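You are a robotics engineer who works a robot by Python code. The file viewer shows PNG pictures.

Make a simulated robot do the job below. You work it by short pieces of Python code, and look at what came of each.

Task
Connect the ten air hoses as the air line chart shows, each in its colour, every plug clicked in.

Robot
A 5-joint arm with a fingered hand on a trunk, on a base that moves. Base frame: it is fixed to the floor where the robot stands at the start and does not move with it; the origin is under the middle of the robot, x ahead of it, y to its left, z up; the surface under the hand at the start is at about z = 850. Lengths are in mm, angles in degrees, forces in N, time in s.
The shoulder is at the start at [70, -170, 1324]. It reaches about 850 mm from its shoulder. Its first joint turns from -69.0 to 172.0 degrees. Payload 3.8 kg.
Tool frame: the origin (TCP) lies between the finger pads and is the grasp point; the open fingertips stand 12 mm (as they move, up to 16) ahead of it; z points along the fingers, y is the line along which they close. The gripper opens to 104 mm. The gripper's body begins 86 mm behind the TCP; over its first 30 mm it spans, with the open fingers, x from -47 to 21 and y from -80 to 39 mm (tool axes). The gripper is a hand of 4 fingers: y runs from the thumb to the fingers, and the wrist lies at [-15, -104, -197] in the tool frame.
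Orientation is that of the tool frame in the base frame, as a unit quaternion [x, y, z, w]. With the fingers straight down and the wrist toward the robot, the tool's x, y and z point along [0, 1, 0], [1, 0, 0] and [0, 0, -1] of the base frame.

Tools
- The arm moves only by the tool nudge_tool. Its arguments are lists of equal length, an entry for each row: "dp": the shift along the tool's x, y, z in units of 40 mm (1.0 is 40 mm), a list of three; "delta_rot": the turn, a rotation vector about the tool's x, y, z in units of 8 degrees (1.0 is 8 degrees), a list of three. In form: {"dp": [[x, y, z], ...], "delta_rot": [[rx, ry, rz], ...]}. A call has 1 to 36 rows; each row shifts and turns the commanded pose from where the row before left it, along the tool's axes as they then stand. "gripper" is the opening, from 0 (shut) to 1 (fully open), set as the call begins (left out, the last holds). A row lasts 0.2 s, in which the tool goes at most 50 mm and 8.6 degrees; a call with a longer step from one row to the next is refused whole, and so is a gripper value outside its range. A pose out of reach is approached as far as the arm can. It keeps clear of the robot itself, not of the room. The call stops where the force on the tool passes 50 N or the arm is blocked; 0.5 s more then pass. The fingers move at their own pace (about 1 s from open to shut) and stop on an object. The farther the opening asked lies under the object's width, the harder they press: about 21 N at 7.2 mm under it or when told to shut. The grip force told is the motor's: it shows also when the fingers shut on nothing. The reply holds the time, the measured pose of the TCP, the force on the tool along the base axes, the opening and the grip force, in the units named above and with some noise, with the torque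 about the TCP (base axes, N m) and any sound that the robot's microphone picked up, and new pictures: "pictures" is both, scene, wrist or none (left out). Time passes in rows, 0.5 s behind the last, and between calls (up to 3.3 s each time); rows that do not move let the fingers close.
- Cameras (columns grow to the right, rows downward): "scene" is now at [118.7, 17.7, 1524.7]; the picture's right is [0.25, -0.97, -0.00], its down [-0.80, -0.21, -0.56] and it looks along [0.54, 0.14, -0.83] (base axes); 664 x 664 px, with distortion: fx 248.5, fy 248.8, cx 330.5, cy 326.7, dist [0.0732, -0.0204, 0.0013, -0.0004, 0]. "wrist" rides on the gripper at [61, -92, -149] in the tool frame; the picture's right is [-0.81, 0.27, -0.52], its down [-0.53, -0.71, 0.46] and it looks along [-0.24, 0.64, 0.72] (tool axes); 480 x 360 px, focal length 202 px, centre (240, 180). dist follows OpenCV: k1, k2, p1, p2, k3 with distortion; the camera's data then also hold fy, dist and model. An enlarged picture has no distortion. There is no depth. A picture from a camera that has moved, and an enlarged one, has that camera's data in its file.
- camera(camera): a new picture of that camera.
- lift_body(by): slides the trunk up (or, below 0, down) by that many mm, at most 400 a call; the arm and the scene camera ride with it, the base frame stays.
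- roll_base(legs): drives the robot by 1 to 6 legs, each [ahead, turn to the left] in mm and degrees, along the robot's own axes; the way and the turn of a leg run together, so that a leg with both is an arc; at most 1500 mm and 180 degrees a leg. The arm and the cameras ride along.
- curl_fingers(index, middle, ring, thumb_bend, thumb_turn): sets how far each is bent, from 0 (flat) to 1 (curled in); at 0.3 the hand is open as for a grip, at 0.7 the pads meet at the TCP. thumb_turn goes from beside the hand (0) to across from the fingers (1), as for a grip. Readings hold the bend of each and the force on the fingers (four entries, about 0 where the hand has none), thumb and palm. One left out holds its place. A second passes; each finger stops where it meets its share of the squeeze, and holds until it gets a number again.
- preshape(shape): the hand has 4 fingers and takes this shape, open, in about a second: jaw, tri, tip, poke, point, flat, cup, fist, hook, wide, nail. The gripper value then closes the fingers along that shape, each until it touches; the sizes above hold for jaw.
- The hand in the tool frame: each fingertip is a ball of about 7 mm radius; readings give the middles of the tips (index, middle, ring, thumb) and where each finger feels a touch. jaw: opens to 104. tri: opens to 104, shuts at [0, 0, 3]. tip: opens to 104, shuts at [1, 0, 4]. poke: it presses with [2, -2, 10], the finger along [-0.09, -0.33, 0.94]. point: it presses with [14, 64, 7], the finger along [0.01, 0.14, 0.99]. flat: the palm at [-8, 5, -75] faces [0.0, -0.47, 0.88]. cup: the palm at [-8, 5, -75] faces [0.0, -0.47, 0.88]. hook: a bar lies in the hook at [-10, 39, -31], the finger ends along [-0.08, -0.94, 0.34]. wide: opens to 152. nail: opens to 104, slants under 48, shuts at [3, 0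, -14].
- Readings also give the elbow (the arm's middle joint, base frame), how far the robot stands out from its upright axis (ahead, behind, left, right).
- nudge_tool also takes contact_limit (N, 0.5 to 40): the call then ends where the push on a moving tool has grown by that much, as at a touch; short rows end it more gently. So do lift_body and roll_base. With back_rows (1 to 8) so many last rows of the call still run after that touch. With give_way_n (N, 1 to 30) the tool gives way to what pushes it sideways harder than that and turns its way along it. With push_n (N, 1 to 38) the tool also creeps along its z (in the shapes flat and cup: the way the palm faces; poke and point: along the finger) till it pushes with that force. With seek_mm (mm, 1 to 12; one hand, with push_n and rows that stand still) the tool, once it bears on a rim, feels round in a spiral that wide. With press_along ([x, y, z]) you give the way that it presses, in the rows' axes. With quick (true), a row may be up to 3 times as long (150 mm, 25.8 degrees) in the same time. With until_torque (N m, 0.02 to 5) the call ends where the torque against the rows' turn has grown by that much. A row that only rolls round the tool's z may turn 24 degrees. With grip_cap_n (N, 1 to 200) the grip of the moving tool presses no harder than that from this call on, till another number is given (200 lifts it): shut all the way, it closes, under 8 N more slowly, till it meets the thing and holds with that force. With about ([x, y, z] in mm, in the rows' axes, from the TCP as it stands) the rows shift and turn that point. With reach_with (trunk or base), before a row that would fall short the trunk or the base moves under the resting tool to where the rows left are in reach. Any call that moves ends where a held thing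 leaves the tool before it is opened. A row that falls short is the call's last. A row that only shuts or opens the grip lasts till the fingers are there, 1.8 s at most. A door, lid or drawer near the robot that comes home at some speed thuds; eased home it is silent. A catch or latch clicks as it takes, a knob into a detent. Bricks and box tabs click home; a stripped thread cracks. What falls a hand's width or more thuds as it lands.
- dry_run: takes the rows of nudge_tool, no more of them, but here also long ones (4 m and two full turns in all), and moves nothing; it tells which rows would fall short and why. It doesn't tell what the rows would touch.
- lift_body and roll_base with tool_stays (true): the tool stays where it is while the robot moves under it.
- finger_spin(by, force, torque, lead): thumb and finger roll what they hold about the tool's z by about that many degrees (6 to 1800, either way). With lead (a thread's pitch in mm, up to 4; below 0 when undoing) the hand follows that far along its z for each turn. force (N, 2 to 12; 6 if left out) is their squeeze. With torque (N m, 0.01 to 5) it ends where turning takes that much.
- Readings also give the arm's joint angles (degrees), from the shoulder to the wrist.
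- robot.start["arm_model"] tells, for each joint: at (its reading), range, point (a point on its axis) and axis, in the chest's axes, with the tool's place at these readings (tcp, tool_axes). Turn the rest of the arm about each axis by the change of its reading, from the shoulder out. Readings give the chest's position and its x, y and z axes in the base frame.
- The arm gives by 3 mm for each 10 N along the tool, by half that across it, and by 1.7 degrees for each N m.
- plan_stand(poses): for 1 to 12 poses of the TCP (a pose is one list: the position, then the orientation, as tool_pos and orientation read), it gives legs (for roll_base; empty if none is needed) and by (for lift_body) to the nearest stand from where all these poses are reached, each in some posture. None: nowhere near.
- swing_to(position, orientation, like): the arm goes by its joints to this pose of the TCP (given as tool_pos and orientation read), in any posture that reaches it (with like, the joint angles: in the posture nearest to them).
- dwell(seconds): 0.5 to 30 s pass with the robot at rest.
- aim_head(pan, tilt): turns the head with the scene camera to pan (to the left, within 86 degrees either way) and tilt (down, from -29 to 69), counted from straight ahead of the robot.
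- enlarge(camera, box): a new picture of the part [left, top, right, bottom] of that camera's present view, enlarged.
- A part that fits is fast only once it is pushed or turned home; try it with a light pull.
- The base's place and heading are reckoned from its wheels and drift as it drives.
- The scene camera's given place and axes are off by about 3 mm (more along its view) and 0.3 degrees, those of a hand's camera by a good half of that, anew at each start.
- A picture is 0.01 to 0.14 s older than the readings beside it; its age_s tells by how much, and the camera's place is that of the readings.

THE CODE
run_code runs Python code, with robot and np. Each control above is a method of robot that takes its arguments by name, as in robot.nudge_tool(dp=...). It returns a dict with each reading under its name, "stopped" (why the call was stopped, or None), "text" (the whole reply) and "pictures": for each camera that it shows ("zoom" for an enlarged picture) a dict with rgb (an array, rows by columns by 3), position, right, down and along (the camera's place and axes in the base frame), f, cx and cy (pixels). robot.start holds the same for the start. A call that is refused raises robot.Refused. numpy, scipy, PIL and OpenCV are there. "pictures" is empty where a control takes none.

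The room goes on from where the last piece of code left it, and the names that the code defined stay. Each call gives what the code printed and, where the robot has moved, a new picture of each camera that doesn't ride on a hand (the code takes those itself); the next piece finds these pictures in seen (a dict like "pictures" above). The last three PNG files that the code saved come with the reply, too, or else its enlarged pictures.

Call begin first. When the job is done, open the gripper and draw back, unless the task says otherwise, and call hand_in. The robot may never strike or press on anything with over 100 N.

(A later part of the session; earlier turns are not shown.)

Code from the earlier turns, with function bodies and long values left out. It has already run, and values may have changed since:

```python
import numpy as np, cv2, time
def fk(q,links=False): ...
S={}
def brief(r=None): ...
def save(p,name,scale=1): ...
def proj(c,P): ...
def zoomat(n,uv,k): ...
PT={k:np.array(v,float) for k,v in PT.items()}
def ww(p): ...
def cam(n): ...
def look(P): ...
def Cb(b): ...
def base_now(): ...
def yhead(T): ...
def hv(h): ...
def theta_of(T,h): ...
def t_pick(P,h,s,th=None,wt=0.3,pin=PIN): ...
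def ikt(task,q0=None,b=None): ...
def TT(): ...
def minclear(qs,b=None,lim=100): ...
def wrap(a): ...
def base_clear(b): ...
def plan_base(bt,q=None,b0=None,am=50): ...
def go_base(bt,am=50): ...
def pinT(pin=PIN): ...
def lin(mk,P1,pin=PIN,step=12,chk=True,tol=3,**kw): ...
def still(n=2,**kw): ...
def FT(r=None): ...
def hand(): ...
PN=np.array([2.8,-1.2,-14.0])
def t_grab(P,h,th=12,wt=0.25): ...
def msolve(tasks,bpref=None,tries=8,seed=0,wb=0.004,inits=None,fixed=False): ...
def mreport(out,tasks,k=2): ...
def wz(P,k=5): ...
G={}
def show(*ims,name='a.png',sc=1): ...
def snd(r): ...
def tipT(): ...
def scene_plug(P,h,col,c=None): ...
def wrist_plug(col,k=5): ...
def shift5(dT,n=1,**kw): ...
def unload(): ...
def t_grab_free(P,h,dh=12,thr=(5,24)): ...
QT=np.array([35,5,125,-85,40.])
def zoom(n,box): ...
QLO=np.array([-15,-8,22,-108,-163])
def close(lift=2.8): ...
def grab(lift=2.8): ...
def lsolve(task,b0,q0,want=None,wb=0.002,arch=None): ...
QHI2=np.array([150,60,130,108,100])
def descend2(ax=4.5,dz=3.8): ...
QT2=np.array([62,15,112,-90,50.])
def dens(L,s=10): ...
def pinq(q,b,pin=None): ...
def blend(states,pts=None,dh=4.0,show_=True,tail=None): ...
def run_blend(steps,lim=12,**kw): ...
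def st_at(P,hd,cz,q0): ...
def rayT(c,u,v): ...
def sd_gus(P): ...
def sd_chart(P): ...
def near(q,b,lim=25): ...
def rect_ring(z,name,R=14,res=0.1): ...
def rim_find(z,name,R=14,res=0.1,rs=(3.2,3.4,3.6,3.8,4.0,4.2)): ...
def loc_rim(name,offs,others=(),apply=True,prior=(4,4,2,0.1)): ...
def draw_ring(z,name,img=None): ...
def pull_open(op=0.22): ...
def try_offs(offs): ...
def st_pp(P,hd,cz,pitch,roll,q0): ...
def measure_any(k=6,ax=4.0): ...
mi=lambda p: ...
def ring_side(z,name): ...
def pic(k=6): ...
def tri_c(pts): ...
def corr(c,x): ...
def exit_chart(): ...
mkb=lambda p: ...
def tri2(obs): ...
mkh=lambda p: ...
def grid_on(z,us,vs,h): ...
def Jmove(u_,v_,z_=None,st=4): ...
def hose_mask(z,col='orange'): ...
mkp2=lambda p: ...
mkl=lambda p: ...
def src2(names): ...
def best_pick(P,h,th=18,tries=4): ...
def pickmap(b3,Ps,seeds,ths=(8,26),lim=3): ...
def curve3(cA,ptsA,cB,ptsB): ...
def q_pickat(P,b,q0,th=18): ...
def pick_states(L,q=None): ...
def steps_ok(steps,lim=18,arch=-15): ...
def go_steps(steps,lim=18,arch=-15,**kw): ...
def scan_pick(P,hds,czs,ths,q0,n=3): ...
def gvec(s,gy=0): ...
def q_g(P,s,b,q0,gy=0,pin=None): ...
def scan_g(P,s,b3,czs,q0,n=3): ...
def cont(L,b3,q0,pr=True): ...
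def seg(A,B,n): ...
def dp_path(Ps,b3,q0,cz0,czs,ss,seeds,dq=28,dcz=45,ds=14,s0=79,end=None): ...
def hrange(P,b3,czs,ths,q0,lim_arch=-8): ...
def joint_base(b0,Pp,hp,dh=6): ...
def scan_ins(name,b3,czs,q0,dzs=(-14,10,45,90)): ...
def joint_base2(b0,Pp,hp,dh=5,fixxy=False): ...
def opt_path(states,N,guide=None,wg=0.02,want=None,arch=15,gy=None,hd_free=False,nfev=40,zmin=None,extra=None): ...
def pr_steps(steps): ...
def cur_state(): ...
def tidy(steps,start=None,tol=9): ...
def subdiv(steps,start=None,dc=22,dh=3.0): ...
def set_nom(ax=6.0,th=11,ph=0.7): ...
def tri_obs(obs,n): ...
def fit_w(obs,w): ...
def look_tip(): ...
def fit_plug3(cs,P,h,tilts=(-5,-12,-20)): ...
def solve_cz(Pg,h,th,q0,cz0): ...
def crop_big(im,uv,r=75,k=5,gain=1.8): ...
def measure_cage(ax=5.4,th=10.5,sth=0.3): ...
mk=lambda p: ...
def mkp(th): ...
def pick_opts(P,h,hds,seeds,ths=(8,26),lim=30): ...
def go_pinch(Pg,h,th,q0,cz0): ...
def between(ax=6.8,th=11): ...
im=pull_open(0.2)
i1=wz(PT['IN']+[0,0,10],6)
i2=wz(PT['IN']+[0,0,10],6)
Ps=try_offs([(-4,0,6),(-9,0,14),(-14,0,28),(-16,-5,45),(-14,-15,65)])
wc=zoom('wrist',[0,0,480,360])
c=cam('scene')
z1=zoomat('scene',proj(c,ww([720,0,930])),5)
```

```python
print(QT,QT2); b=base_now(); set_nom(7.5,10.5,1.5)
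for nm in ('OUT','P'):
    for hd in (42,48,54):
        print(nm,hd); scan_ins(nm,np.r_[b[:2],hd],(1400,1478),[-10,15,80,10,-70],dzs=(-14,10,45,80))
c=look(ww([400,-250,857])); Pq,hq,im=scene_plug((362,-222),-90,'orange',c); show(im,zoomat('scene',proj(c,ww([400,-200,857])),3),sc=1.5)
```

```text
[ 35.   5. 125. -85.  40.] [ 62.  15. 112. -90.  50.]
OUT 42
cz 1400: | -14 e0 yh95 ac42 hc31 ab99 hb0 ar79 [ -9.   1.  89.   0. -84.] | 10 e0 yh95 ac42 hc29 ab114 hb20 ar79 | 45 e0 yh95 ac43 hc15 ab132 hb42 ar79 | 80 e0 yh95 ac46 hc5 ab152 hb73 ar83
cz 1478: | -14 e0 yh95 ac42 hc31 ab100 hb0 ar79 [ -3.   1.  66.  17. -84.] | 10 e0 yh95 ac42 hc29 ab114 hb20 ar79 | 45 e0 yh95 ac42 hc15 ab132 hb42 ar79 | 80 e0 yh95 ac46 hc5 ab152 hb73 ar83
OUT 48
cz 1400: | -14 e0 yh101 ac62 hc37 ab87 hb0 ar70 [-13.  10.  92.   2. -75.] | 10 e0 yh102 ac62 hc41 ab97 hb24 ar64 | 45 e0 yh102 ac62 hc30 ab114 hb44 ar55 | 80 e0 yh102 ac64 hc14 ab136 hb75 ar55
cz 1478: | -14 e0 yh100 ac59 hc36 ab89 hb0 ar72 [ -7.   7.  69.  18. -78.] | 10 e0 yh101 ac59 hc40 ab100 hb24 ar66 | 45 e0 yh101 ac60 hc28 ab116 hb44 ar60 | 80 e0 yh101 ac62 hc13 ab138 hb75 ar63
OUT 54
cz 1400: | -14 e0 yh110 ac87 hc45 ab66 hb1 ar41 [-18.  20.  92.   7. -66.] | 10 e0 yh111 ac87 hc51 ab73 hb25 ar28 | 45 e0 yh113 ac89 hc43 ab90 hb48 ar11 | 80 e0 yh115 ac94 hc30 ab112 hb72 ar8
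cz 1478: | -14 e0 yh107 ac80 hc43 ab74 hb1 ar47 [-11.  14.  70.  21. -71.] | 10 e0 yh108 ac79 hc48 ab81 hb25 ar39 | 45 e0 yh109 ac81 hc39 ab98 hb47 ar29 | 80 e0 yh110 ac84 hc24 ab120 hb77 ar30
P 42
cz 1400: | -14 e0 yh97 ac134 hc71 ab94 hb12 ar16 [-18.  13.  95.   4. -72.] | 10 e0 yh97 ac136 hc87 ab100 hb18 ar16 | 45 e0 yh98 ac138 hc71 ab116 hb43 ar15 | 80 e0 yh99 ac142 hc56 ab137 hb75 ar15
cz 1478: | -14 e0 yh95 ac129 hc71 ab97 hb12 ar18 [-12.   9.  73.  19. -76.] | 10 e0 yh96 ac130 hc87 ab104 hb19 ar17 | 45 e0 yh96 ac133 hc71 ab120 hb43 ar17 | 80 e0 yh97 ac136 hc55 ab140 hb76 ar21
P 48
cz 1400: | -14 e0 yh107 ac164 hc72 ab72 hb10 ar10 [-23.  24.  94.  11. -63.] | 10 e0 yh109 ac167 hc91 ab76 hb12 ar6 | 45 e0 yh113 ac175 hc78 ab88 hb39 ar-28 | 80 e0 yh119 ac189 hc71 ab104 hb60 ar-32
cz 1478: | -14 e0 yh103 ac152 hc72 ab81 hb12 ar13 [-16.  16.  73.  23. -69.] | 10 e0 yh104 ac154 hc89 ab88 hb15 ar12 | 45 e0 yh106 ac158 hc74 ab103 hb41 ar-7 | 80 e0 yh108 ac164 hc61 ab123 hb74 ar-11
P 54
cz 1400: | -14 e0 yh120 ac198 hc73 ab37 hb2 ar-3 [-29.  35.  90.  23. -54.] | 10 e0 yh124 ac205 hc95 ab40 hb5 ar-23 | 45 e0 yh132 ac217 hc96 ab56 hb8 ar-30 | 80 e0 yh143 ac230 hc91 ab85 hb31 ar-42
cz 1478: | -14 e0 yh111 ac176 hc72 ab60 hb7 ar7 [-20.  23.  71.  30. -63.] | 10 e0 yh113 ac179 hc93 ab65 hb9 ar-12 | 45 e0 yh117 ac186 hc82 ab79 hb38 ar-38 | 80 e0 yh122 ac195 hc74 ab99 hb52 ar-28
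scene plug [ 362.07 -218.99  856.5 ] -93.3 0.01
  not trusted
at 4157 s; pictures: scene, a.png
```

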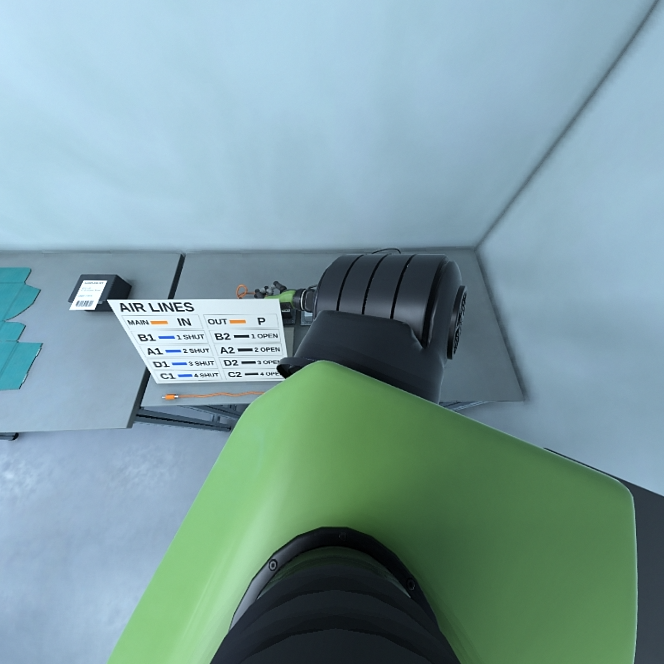

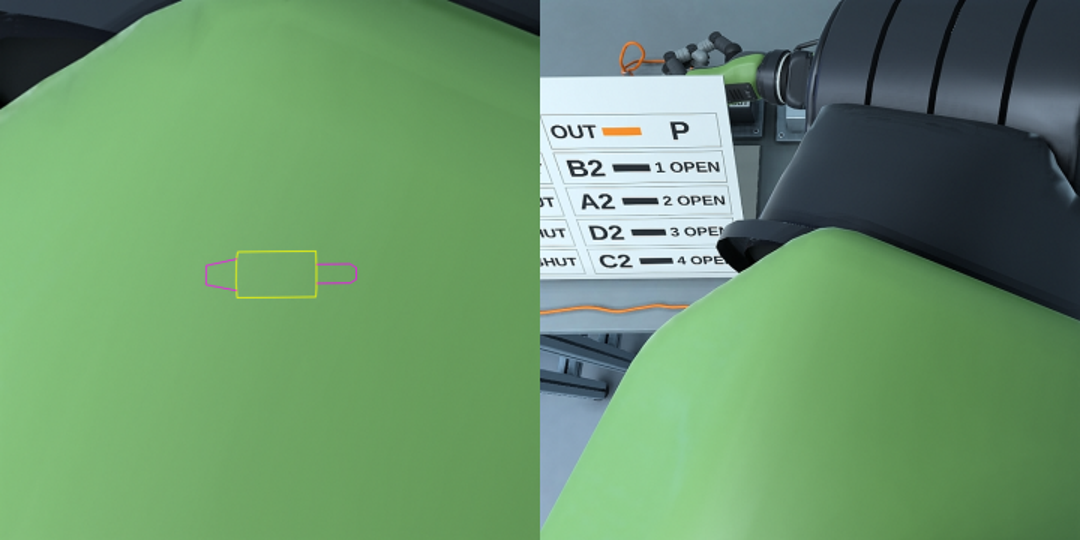

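```python
for th in (8,15):
    tk=t_grab((362,-215),-90,th); o=msolve([tk],bpref=[60,-300,20,1400],tries=5); mreport(o,[tk],2)
b=base_now(); hd=b[2]
k1=st_at((690,-75,1030),hd,1478,S['q'])
pE=opt_path([cur_state(),k1,(45,1478,np.array([0,20,110,-40,-40.])),(40,1478,QT)],12,hd_free=True,wg=0.01,arch=12); pE=tidy(pE); pr_steps(pE)
```

```text
cost 46.5 b [ -41. -191.    6. 1478.] q [  35.  -11.   22.  -93. -165.] yh 180 err 2.1 {'hand-table': 0, 'arm-chart': 29, 'hand-chart': 40, 'self': 9} {}

cost 59.4 b [ 106. -159.   12. 1480.] q [  -4.   -8.   80. -111. -165.] yh 180 err 2.1 {'hand-table': 0, 'arm-chart': 28, 'hand-chart': 39, 'self': -1} {}

cost 88.6 b [ -42. -187.    7. 1480.] q [  34.  -10.   23.  -93. -164.] yh 179 err 3.5 {'hand-table': 0, 'arm-chart': 25, 'hand-chart': 37, 'self': 10} {}

cost 99.2 b [ 100. -150.   12. 1480.] q [  -4.   -7.   79. -111. -165.] yh 179 err 3.4 {'hand-table': 0, 'arm-chart': 24, 'hand-chart': 36, 'self': 2} {}

64 1471 [-19.  33.  90.   9. -47.] P [ 675.  -50. 1012.] g [ 1.  -0.   0.3] yh 121 {'hand-chart': 40} 22
62 1471 [-15.  33.  93.  -0. -40.] P [ 697.  -50. 1026.] g [ 0.9 -0.1  0.4] yh 113 {'hand-chart': 36} 37
59 1471 [-12.  32.  95.  -9. -32.] P [ 716.  -54. 1040.] g [ 0.9 -0.2  0.5] yh 104 {'hand-chart': 37} 49
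57 1471 [ -8.  31.  97. -18. -25.] P [ 734.  -60. 1057.] g [ 0.8 -0.2  0.5] yh 95 {} 61
55 1471 [ -3.  30. 100. -27. -17.] P [ 748.  -67. 1078.] g [ 0.7 -0.3  0.6] yh 84 {'hand-chart': 33} 72
52 1471 [  1.  28. 103. -36.  -9.] P [ 756.  -65. 1108.] g [ 0.6 -0.4  0.7] yh 74 {'hand-chart': 28} 80
50 1471 [  6.  24. 106. -45.  -1.] P [ 755.  -61. 1135.] g [ 0.4 -0.5  0.8] yh 62 {} 76
48 1471 [ 11.  21. 109. -53.   7.] P [ 752.  -53. 1174.] g [ 0.2 -0.5  0.8] yh 50 {} 74
46 1471 [ 16.  17. 113. -61.  15.] P [ 747.  -44. 1224.] g [ 0.  -0.5  0.8] yh 37 {} 77
44 1471 [ 22.  13. 117. -69.  24.] P [ 739.  -38. 1281.] g [-0.2 -0.5  0.8] yh 25 {} 88
42 1471 [ 29.   9. 121. -77.  32.] P [ 727.  -36. 1342.] g [-0.4 -0.5  0.8] yh 13 {} 104
40 1478 [ 35.   5. 125. -85.  40.] P [ 710.  -39. 1409.] g [-0.6 -0.5  0.7] yh 4 {} 130
at 4157 s; pictures: none, as the robot has not moved
```

```python
go_steps(pE,lim=12,arch=0); print(base_now())
c=look(ww([520,-150,857])); Pq,hq,im=scene_plug((362,-222),-90,'orange',c)
show(im,zoomat('scene',proj(c,ww([430,-250,857])),3.2),zoomat('scene',proj(c,ww([700,-30,900])),6),sc=1.3)
```

```text
worst {'arm-chart': 21, 'hand-chart': 17, 'arch': 22} ok
[ 130.26 -305.02   39.98 1476.63]
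scene plug [ 364.97 -223.61  856.5 ] -89.4 0.43
at 4180 s; pictures: scene, a.png
```

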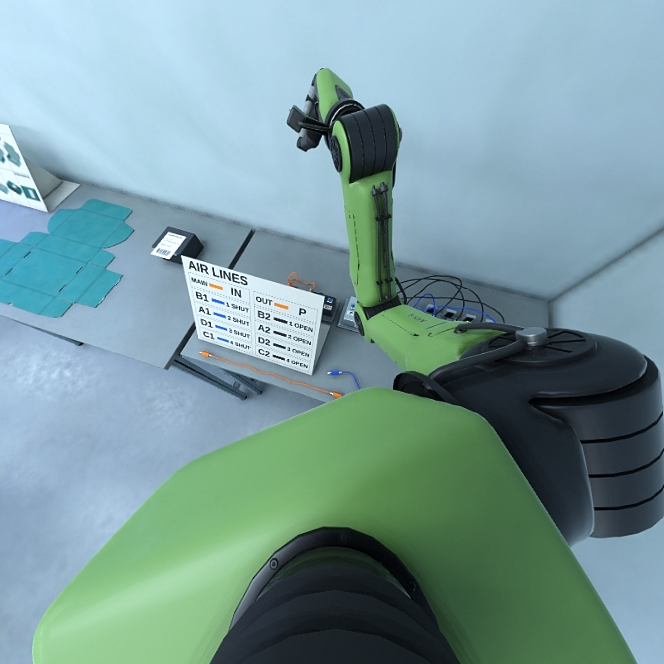

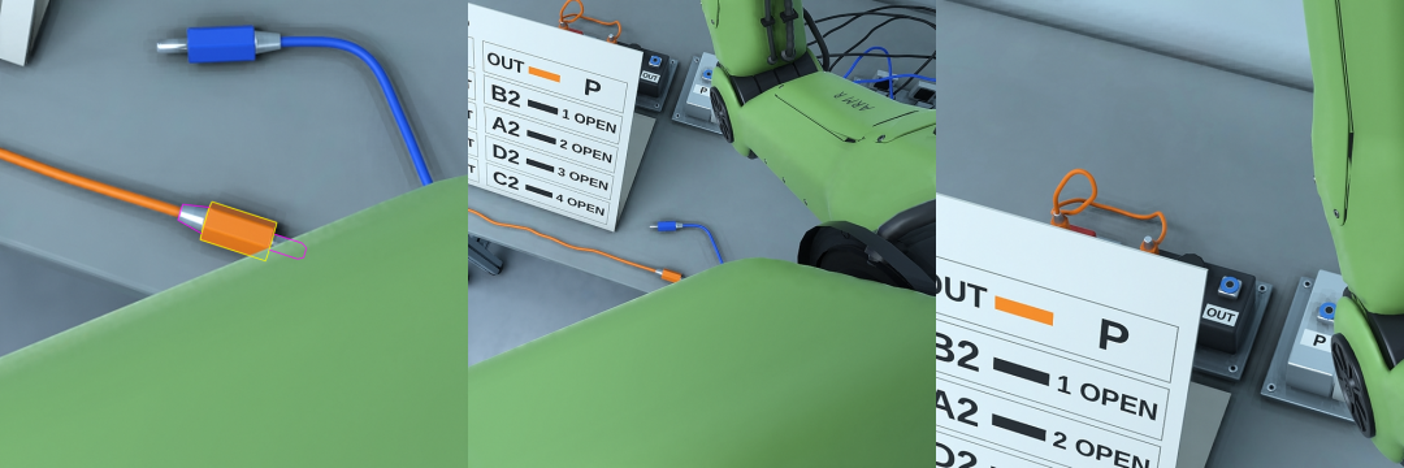

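```python
Pg2=Pq-hv(hq)*5
tk=t_grab_free(Pg2,hq,dh=4,thr=(7,22))
for b0,q0 in (([-41,-191,6,1470],[35,-11,22,-93,-165]),([30,-200,12,1470],[15,-8,55,-105,-163]),([106,-159,12,1470],[-4,-8,80,-111,-165]),([0,-260,18,1470],[25,0,40,-100,-165])):
    lsolve(tk,b0,np.array(q0,float),want={'arm-chart':32,'hand-chart':25,'self':0})
print(QLO,QHI2)
```

```text
theta 6 arch 113 cost 22.0 b [ -49. -154.    8. 1474.] q [  34.   -6.   25.  -96. -161.] yh 176 err 1.0 {'hand-table': 0, 'arm-chart': 17, 'hand-chart': 31, 'self': 17} {}
theta 6 arch 113 cost 22.0 b [  15. -129.    9. 1480.] q [  14.   -4.   57. -108. -163.] yh 176 err 1.0 {'hand-table': 0, 'arm-chart': 17, 'hand-chart': 31, 'self': 0} {}
theta 6 arch 113 cost 22.0 b [  15. -129.    9. 1480.] q [  14.   -4.   57. -108. -163.] yh 176 err 1.0 {'hand-table': 0, 'arm-chart': 17, 'hand-chart': 31, 'self': 0} {}
theta 6 arch 113 cost 22.0 b [ -33. -186.   10. 1480.] q [  30.   -8.   29.  -97. -158.] yh 176 err 1.0 {'hand-table': 0, 'arm-chart': 17, 'hand-chart': 31, 'self': 0} {}
[ -15   -8   22 -108 -163] [150  60 130 108 100]
at 4180 s; pictures: none, as the robot has not moved
```

```python
tk=t_grab(Pg2,hq,4,wt=1)
b1,q1=lsolve(tk,[-20,-170,9,1465],np.array([28,-6,35,-100,-162.]),want={'arm-chart':27,'hand-chart':25,'self':10})
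for dz in (0,15,35,60,100):
    q,e=ikt(t_pick(np.r_[Pg2[:2],858.5+dz]+[0,-0.2*dz,0],hq,1,4,wt=0.03,pin=PN),q1,b1); print(dz,q.round(0),round(e,1),round(theta_of(Cb(b1)@fk(q),hq)),minclear([q],b1,lim=50))
print(plan_base(b1[:3]))
```

```text
theta 4 arch 111 cost 6.6 b [ -41. -189.   10. 1480.] q [  33.   -8.   25.  -94. -163.] yh -180 err 0.5 {'hand-table': 0, 'arm-chart': 19, 'hand-chart': 33, 'self': 10} {}
0 [  34.   -8.   23.  -94. -163.] 0.0 4 {'hand-table': 0, 'arm-chart': 18, 'hand-chart': 32, 'self': 12}
15 [  29.   -8.   37. -102. -164.] 0.0 3 {'hand-table': 15, 'arm-chart': 26, 'hand-chart': 40, 'self': -5}
35 [  25.   -8.   47. -109. -165.] 0.1 2 {'hand-table': 35, 'arm-chart': 36, 'hand-chart': 50, 'self': -14}
60 [  22.   -8.   58. -115. -164.] 3.3 2 {'self': -19}
100 [  50.   -8.    2. -107. -151.] 16.1 17 {'arm-chart': 3, 'hand-chart': 25}
[[0, np.float64(-24.53023078812103)], [np.float64(20.3208933365566), 0], [0, np.float64(-45.51441619665499)], [np.float64(-221.18896275118985), 0], [0, np.float64(39.77042829908555)]]
at 4180 s; pictures: none, as the robot has not moved
```

```python
tks=[t_grab((365,-224),90,15),t_grab((360,-205),90,15)]
o=msolve(tks[:1],bpref=[60,-305,10,1400],tries=4); mreport(o,tks[:1],2)
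for xy in ([130,-305],[60,-305],[0,-305]):
    for hd in (-10,5,20): 
        print(xy,hd,end=' '); r_=pickmap([xy[0],xy[1],hd],[(365,-224)],[(np.array([0,0,100,-60,30.]),1400)],lim=30,ths=(10,22)); 
        if not r_: print()
```

```text
cost 0.2 b [ -65. -230.   14. 1480.] q [-10.  -4.  83. -34.  17.] yh 0 err 0.0 {'hand-table': 0, 'self': 10} {}

cost 0.2 b [ -67. -228.   23. 1273.] q [-15.   4. 130. -76.  30.] yh 0 err 0.0 {'hand-table': 0, 'self': 17} {}

[130, -305] -10 
[130, -305] 5 
[130, -305] 20 
[60, -305] -10 
[60, -305] 5 
[60, -305] 20 
[0, -305] -10 
[0, -305] 5 
[0, -305] 20
at 4180 s; pictures: none, as the robot has not moved
```

```python
go_base([-66,-230,16]); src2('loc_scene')
c=look(ww([480,-250,857])); Pq,hq,im=scene_plug((365,-224),-90,'orange',c)
show(im,zoomat('scene',proj(c,ww([450,-330,857])),2.5),sc=1.5)
```

```text
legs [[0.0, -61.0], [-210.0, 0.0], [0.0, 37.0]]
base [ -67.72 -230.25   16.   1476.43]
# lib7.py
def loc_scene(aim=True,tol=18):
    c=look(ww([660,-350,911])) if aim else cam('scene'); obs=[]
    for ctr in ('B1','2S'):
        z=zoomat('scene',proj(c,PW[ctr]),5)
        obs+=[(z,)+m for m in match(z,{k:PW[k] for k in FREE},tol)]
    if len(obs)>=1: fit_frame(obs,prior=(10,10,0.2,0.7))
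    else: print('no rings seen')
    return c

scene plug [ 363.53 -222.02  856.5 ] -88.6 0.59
at 4188 s; pictures: scene, a.png
```

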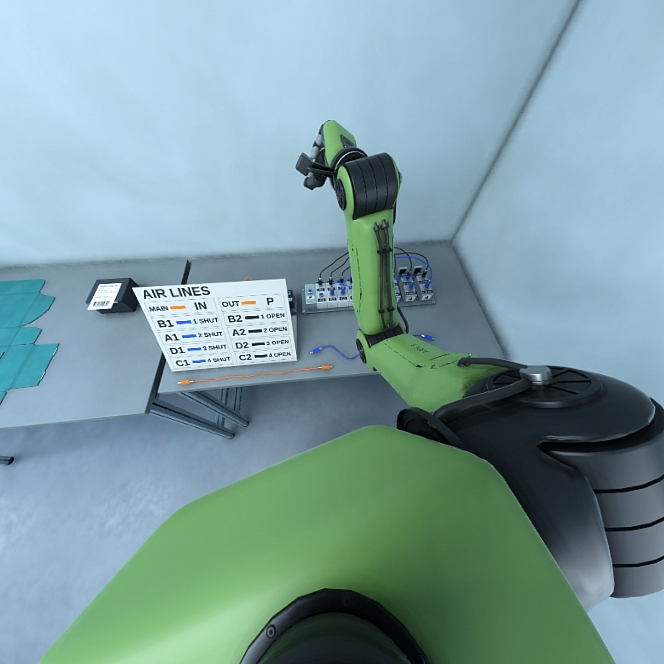

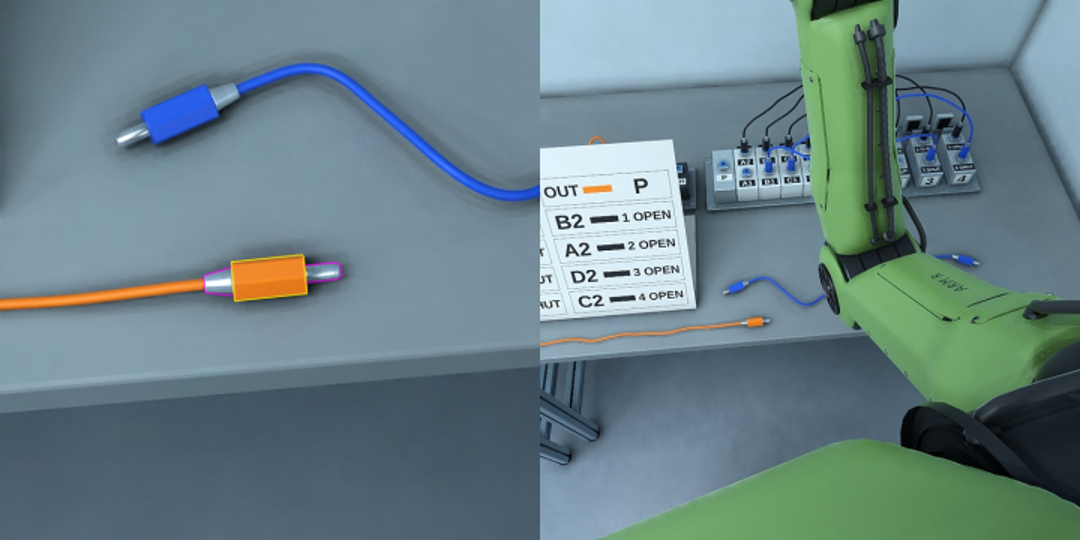

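```python
b=base_now(); hH=hq+180; PgR=np.r_[Pq[:2],860.0]
czp,qp,e=solve_cz(PgR,hH,14,[-10,-2,95,-45,20],1430); print(czp,qp,e,minclear([qp],np.r_[b[:3],czp],lim=50))
qh,e,h,t=q_pickat(PgR+[0,-15,50],np.r_[b[:3],min(1478,czp+40)],qp,th=14); print(qh,h)
for P,hd in (((367,-300,885),10),((368,-400,885),0),((368,-500,885),-10),((368,-600,885),-20),((368,-670,885),-27)):
    bb=np.r_[b[:2],hd,1460]; q,e,h,t=q_pickat(np.array(P,float),bb,qp,th=14); print(P,hd,q.round(0),round(e,1),round(h),minclear([q],bb,lim=50),{k:round(v) for k,v in base_clear(bb).items() if v<100})
```

```text
1477.9999999999998 [-10.43  -3.34  84.55 -34.98  17.52] 0.06801190757309088 {'hand-table': 1, 'self': 10}
[-13.7   -2.03  97.95 -45.08  19.4 ] 90.07865714295212
(367, -300, 885) 10 [-13.   0.  96. -44.  23.] 0.0 82 {'hand-table': 26, 'self': 8} {'other': 98}
(368, -400, 885) 0 [-10.   3.  93. -44.  28.] 0.0 69 {'hand-table': 26, 'self': 34} {'other': 98}
(368, -500, 885) -10 [ -3.   5.  87. -44.  31.] 0.0 56 {'hand-table': 26, 'self': 49} {'other': 98}
(368, -600, 885) -20 [  7.   5.  74. -43.  31.] 0.0 45 {'hand-table': 26, 'self': 46} {'other': 98}
(368, -670, 885) -27 [ 17.   4.  61. -39.  29.] 0.0 39 {'hand-table': 26, 'self': 36} {'other': 98}
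at 4188 s; pictures: none, as the robot has not moved
```

```python
b=base_now(); qh,e,h,t=q_pickat(PgR+[0,-25,50],np.r_[b[:3],1476],qp,th=14)
p=opt_path([cur_state(),(b[2],1476,qh)],8,wg=0.0); p=[(h_,b[3],q) for h_,c_,q in p]; pr_steps(p); go_steps(p); still(2,gripper=0.25)
G.update(P=Pq.copy(),h=hq,th=14); im=wrist_plug('orange'); show(im,cam('wrist'),sc=1.4)
```

```text
16 1476 [ 29.   4. 122. -80.  38.] P [ 572. -219. 1346.] g [-0.5 -0.4  0.7] yh -17 {} 239
16 1476 [ 23.   4. 118. -75.  35.] P [ 568. -216. 1281.] g [-0.5 -0.4  0.8] yh -14 {'self': 31} 184
16 1476 [ 17.   3. 115. -70.  33.] P [ 556. -216. 1214.] g [-0.4 -0.3  0.8] yh -11 {'self': 29} 141
16 1476 [ 10.   2. 112. -65.  31.] P [ 535. -217. 1148.] g [-0.4 -0.3  0.9] yh -9 {'self': 30} 120
16 1476 [  4.   1. 109. -60.  28.] P [ 505. -222. 1083.] g [-0.4 -0.2  0.9] yh -7 {'self': 30} 79
16 1476 [ -2.   1. 105. -55.  26.] P [ 466. -228. 1020.] g [-0.3 -0.1  0.9] yh -5 {'self': 30} 83
16 1476 [ -8.  -0. 102. -50.  24.] P [ 419. -236.  962.] g [-0.3 -0.1  1. ] yh -3 {'self': 27} 119
16 1476 [-14.  -1.  99. -45.  21.] P [ 364. -247.  910.] g [-0.2 -0.   1. ] yh -1 {'self': -2} 180
worst {'self': -2} ok
wrist plug [ 363.58 -222.83  856.5 ] -87.7 0.59 moved [ 0.05 -0.8   0.  ]
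at 4199 s; pictures: scene, a.png
```

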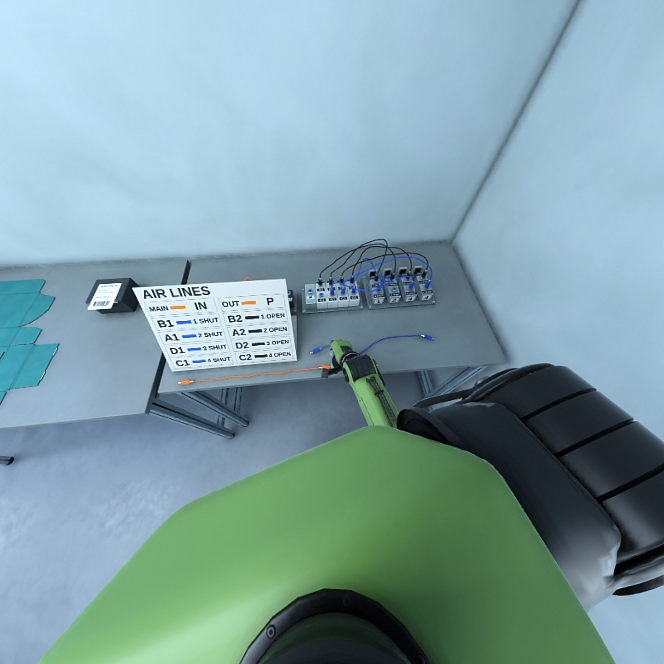

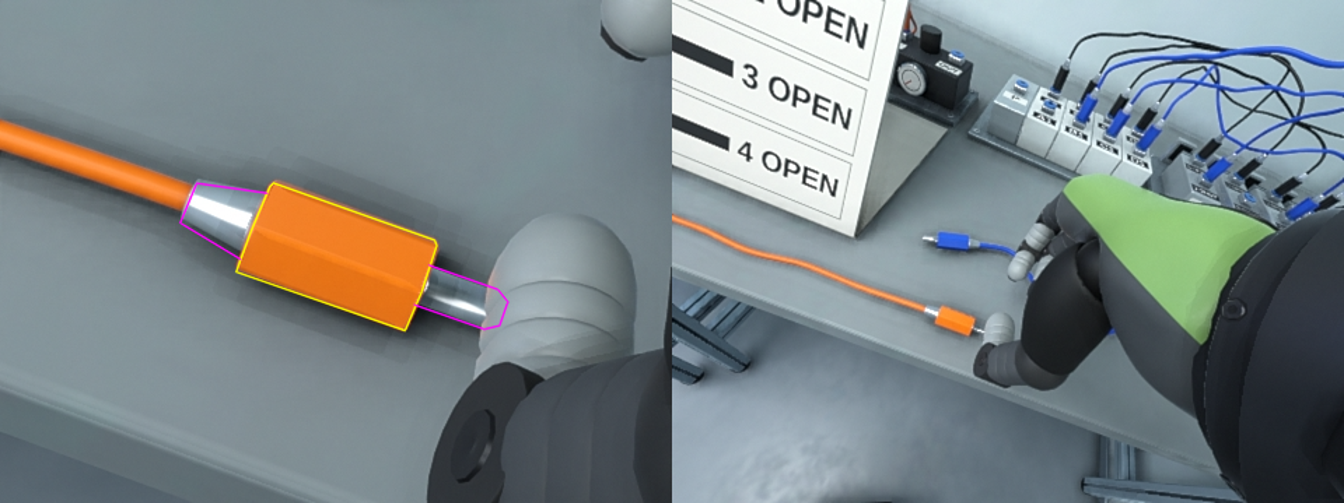

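```python
G['h']=G['h']+180
descend2(0.0); close(1.0); still(5,gripper=0.0,grip_cap_n=10); hand()
if not 3.5<S['r']['width']<11: raise RuntimeError('no grip')
L=[((367,-300,882),1476,14,10),((368,-400,882),1476,14,1),((368,-500,882),1476,14,-8),((368,-600,882),1476,14,-17)]
st=blend(pick_states(L),dh=2.5,show_=False); go_steps(st); hand()
c=look(ww([400,-250,857])); z1=zoomat('scene',proj(c,ww([380,-300,857])),2.5); save(z1,'a.png')
```

```text
at [-0.11  0.16  3.78] [ 0.15 -0.05  0.03] theta 13.6 None
close at [-0.86  1.2   3.58] [-0.23  0.37 -0.03]
w 6.2 ff 7.7 fF [8.6, 0.0, 0.0, 0.1, 8.8, 0.1] tips [4.5, 8.6, -12.8] [3.4, -14.5, -15.4]
w 5.9 ff 4.4 fF [4.7, 0.0, 0.0, 0.1, 4.7, 0.1] tips [4.5, 8.6, -12.8] [2.3, -13.9, -15.0]
worst {'hand-table': 15, 'self': 6} ok
w 5.9 ff 4.8 fF [4.6, 0.0, 0.1, 0.1, 5.0, 0.0] tips [4.5, 8.6, -12.8] [2.3, -14.2, -14.6]
at 4234 s; pictures: scene, a.png
```

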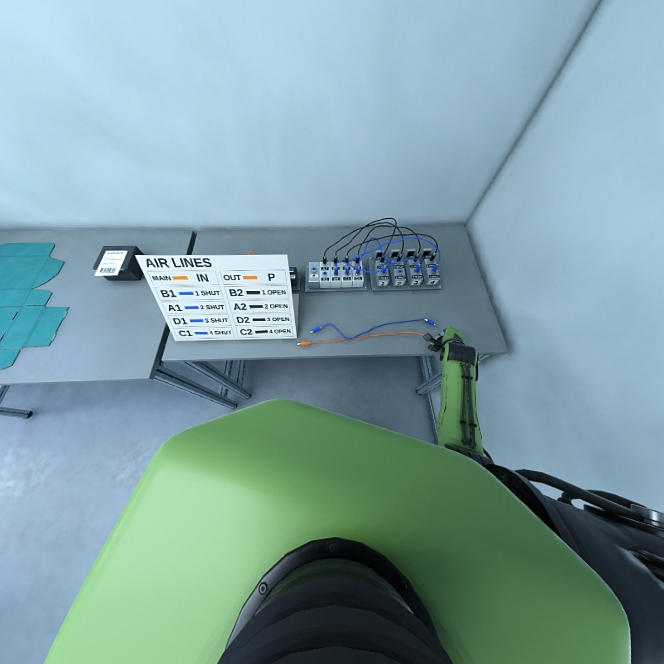

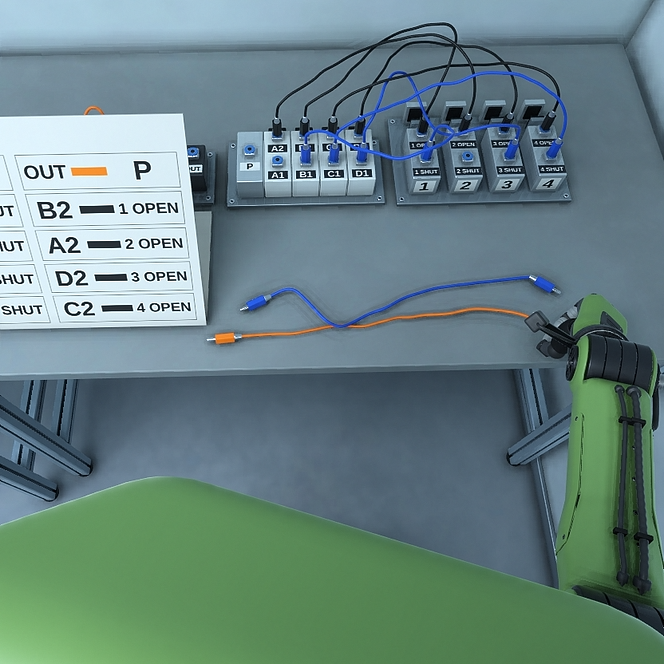

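```python
st=blend(pick_states([((356,-662,880),1476,14,-21)]),dh=2.5,show_=False); go_steps(st)
h_=wrap(yhead(TT())+90); mk=lambda p:t_pick(p,h_,1,14,wt=0.03,pin=PN); P0=pinT(PN)
lin(mk,[P0[0],P0[1],866],pin=PN,step=4,tol=6,contact_limit=2.5,chk=False)
lin(mk,[P0[0],P0[1],855],pin=PN,step=1.5,contact_limit=1.5,chk=False,tol=6); print(pinT(PN),FT())
still(5,gripper=0.25); lin(mk,pinT(PN)+[0,0,45],pin=PN,step=8,chk=False,tol=8); 
st=blend(pick_states([((365,-560,985),1476,14,-12)]),dh=5,show_=False); go_steps(st)
c=cam('scene'); z1=zoomat('scene',proj(c,ww([380,-400,857])),3); save(z1,'a.png')
Pq,hq,im=scene_plug((368,-210),95,'orange',c); show(im,name='b.png')
```

```text
worst {'hand-table': 21} ok
[ 355.19 -665.37  862.69] [-0.26  0.66  1.1 ]
worst {} ok
scene plug [ 380.54 -221.33  856.5 ] 95.9 0.6
at 4249 s; pictures: scene, a.png, b.png
```

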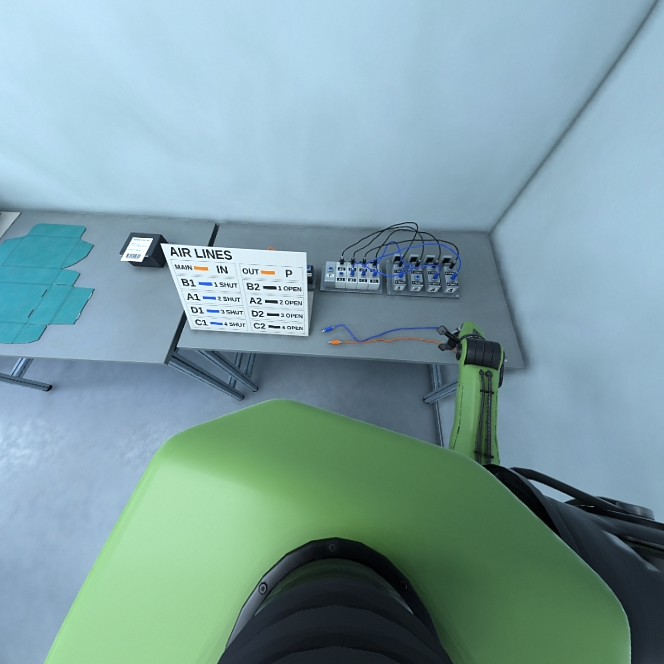

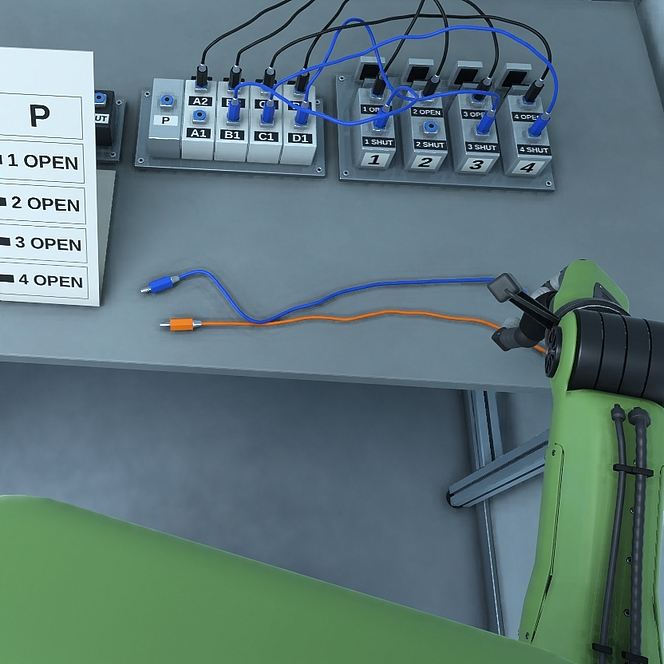

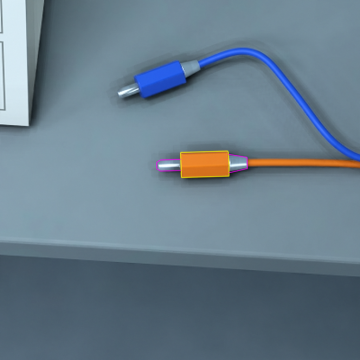

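```python
b=base_now()
for hd in (8,12,16):
    print(hd,hrange(Pq[:2],np.r_[b[:2],hd],(1400,1440,1476),(12,18),[-10,-2,90,-40,15]))
st=blend(pick_states([((385,-400,1000),1476,14,2),((380,-245,912),1476,13,12)]),dh=5,show_=False); go_steps(st); still(2,gripper=0.25)
G.update(P=Pq.copy(),h=hq,th=13); im=wrist_plug('orange'); show(im,cam('wrist'),sc=1.4); print(yhead(TT())+90)
q,e=ikt(t_pick(G['P']+[0,-5,2],G['h'],1,13,wt=0.03,pin=PN),S['q']); print(q,e,minclear([q],lim=60),theta_of(Cb(base_now())@fk(q),G['h']))
```

```text
8 []
12 [(86, 1440, 18, 189, 198, 90), (86, 1476, 18, 189, 198, 80), (87, 1400, 18, 189, 198, 99), (94, 1440, 12, 191, 192, 90), (94, 1476, 12, 191, 192, 80), (95, 1400, 12, 191, 192, 99)]
16 [(86, 1476, 18, 189, 198, 82), (87, 1400, 18, 189, 198, 101), (87, 1440, 18, 189, 198, 91), (94, 1400, 12, 191, 192, 101), (94, 1440, 12, 191, 192, 92), (94, 1476, 12, 191, 192, 82)]
worst {'self': 11} ok
wrist plug [ 381.51 -221.16  856.5 ] 96.0 0.57 moved [0.97 0.16 0.  ]
89.58781735636899
[ -5.54  -5.61  80.52 -37.23   6.82] 0.09802617122877827 {'hand-table': 0, 'self': 7} 9.720431792250919
at 4260 s; pictures: scene, a.png
```

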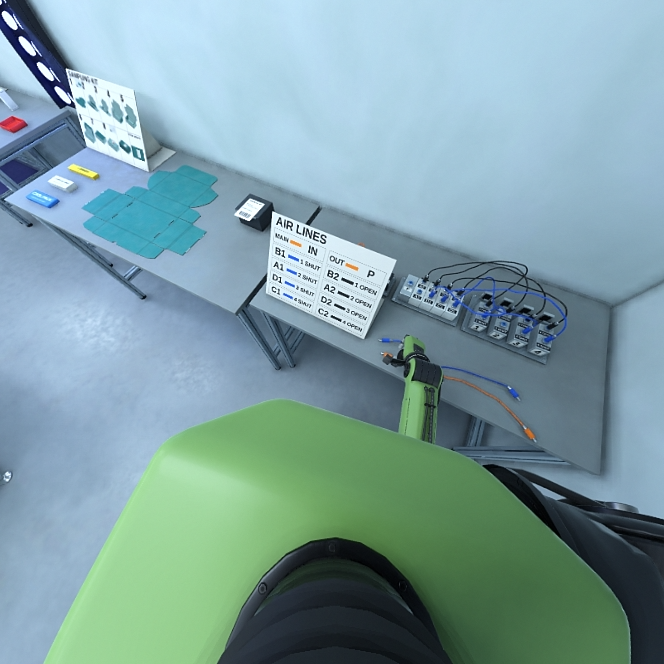

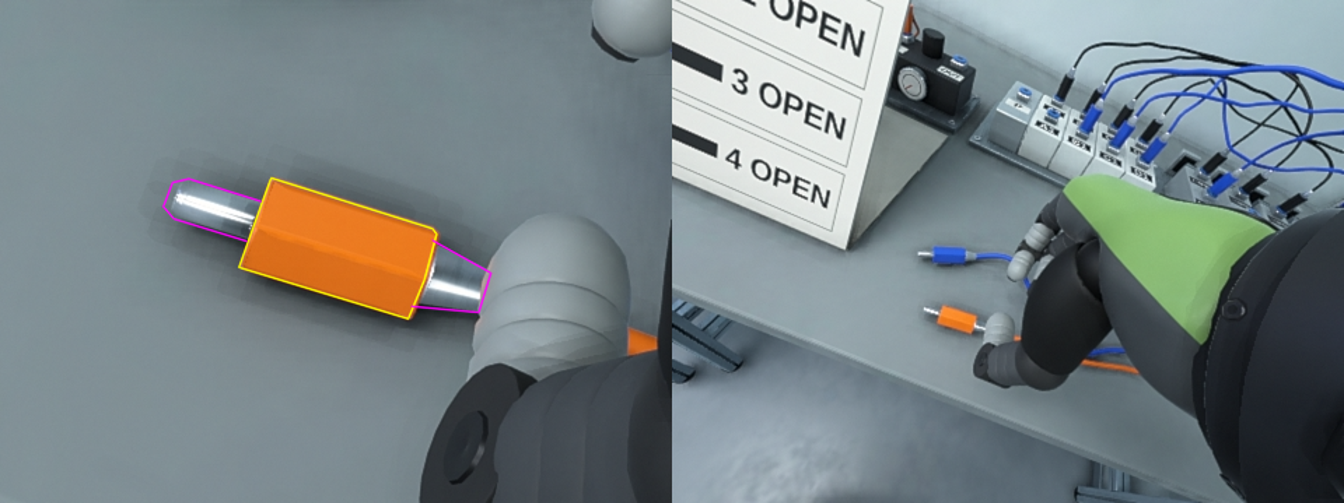

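```python
print(base_now(),S['q'],pinT(PN),FT(),G['P'],G['h'],G['th'])
c=look(ww([520,-330,850])); w=cam('wrist')
save(c['rgb'],'a.png',1.5); save(w['rgb'],'b.png',2)
```

```text
[ -68.49 -228.5    12.01 1476.93] [ -9.8  -4.3  95.4 -46.8  14.5] [ 380.62 -243.51  913.  ] [ 0.14 -0.14 -0.26] [ 381.51 -221.16  856.5 ] 95.99557614399465 13
at 4262 s; pictures: scene, a.png, b.png
```

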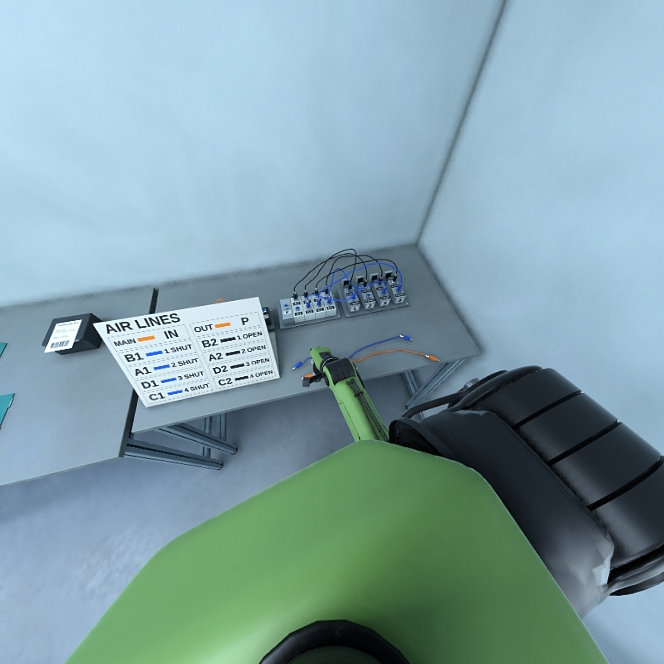

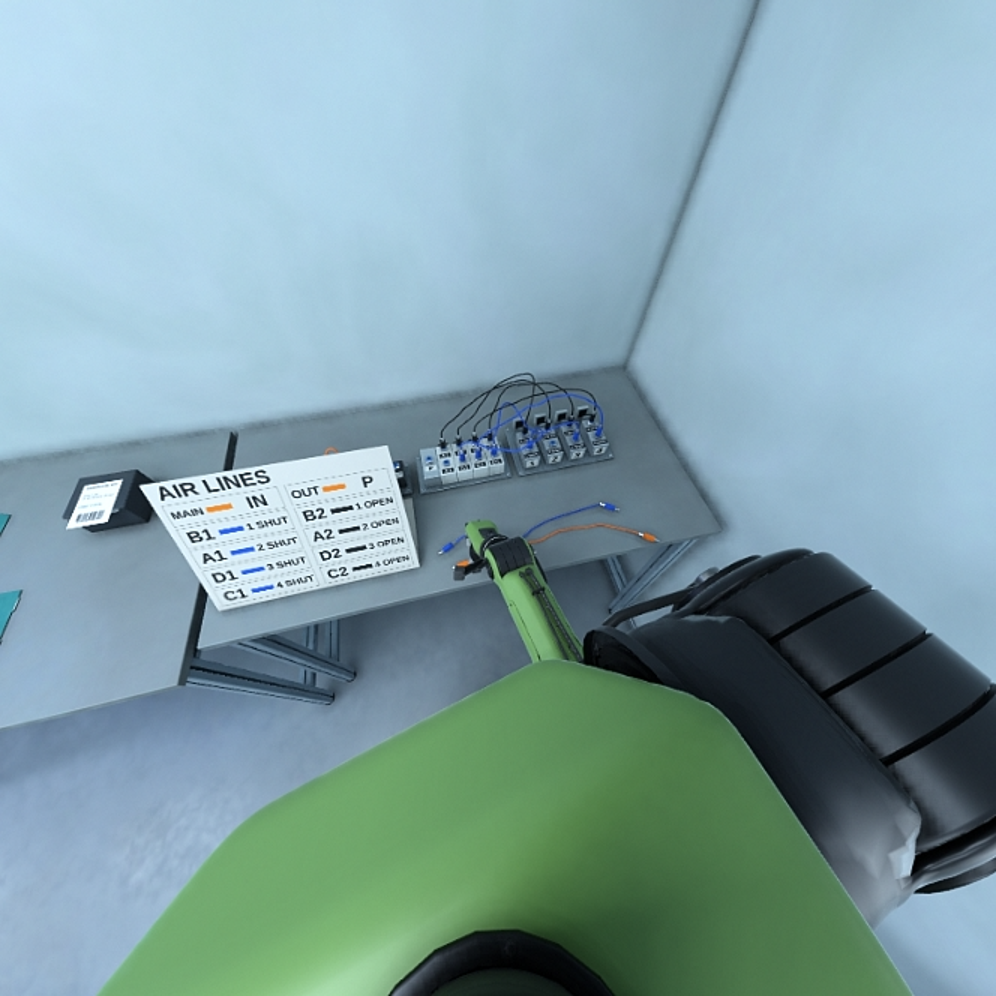

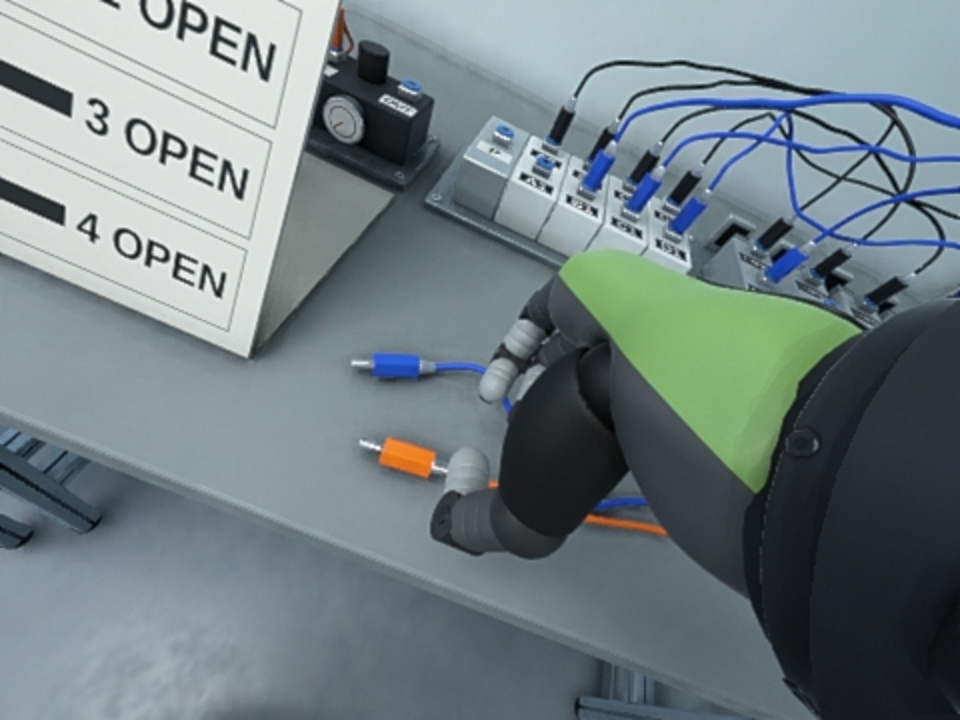

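```python
set_nom(6.0,11,0.7)
im0=wrist_plug('orange')
descend2(ax=6.0)
im=grab(1.0)
show(im0,im); print(FT())
```

```text
wrist plug [ 381.53 -221.08  856.5 ] 95.9 0.58 moved [0.02 0.08 0.  ]
at [-0.4   0.58  4.1 ] [0.17 0.07 0.34] theta 9.7 None
close at [-0.9   0.69  5.5 ] [0.32 0.13 0.1 ]
w 6.6 ff 8.1 fF [8.1, 0.0, 0.0, 0.1, 7.9, 0.0] tips [2.8, 9.0, -13.0] [2.7, -13.2, -14.9]
w 5.9 ff 9.9 fF [9.9, 0.0, 0.0, 0.0, 10.1, 0.1] tips [3.8, 9.0, -13.0] [2.9, -12.4, -15.4]
inhand [ 5.74 -0.11  3.17 11.38  0.65 -1.08] score 0.48 [0.45, 0.48, 0.23, 0.43] cage True
[0.17 0.02 0.  ]
at 4274 s; pictures: scene, a.png
```

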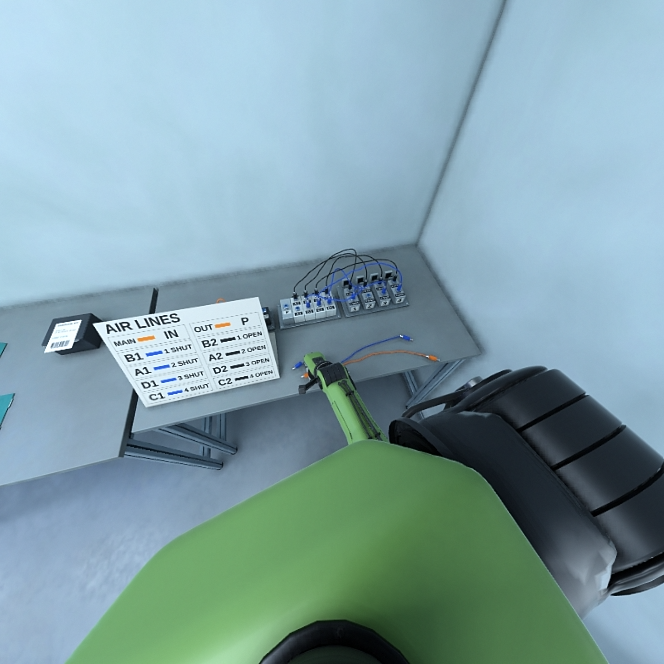

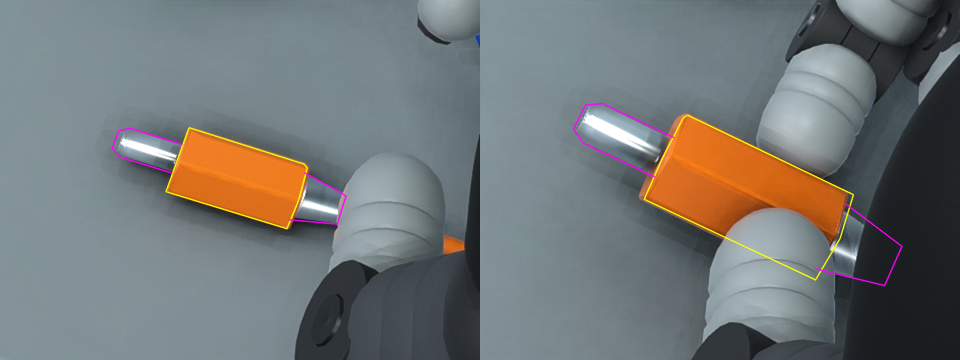

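```python
P0=pinT(PN); print(P0)
lin(G['mk'],[360,-232,885],pin=PN,step=6,tol=6,contact_limit=3)
lin(G['mk'],[350,-250,950],pin=PN,step=8,tol=8,contact_limit=3)
hand(); print(S['q'],FT())
c=cam('scene'); z=zoomat('scene',proj(c,ww([420,-420,860])),3.5); w=cam('wrist'); save(z['rgb'],'a.png',1.3); save(w['rgb'],'b.png',2)
```

```text
[ 381.96 -227.46  874.5 ]
w 6.2 ff 10.1 fF [10.2, 0.1, 0.0, 0.0, 9.9, 0.0] tips [3.1, 8.6, -12.9] [2.9, -13.8, -15.3]
[-14.8  -5.5 108.1 -55.8   5.6] [-0.16 -0.37  0.7 ]
at 4279 s; pictures: scene, a.png, b.png
```

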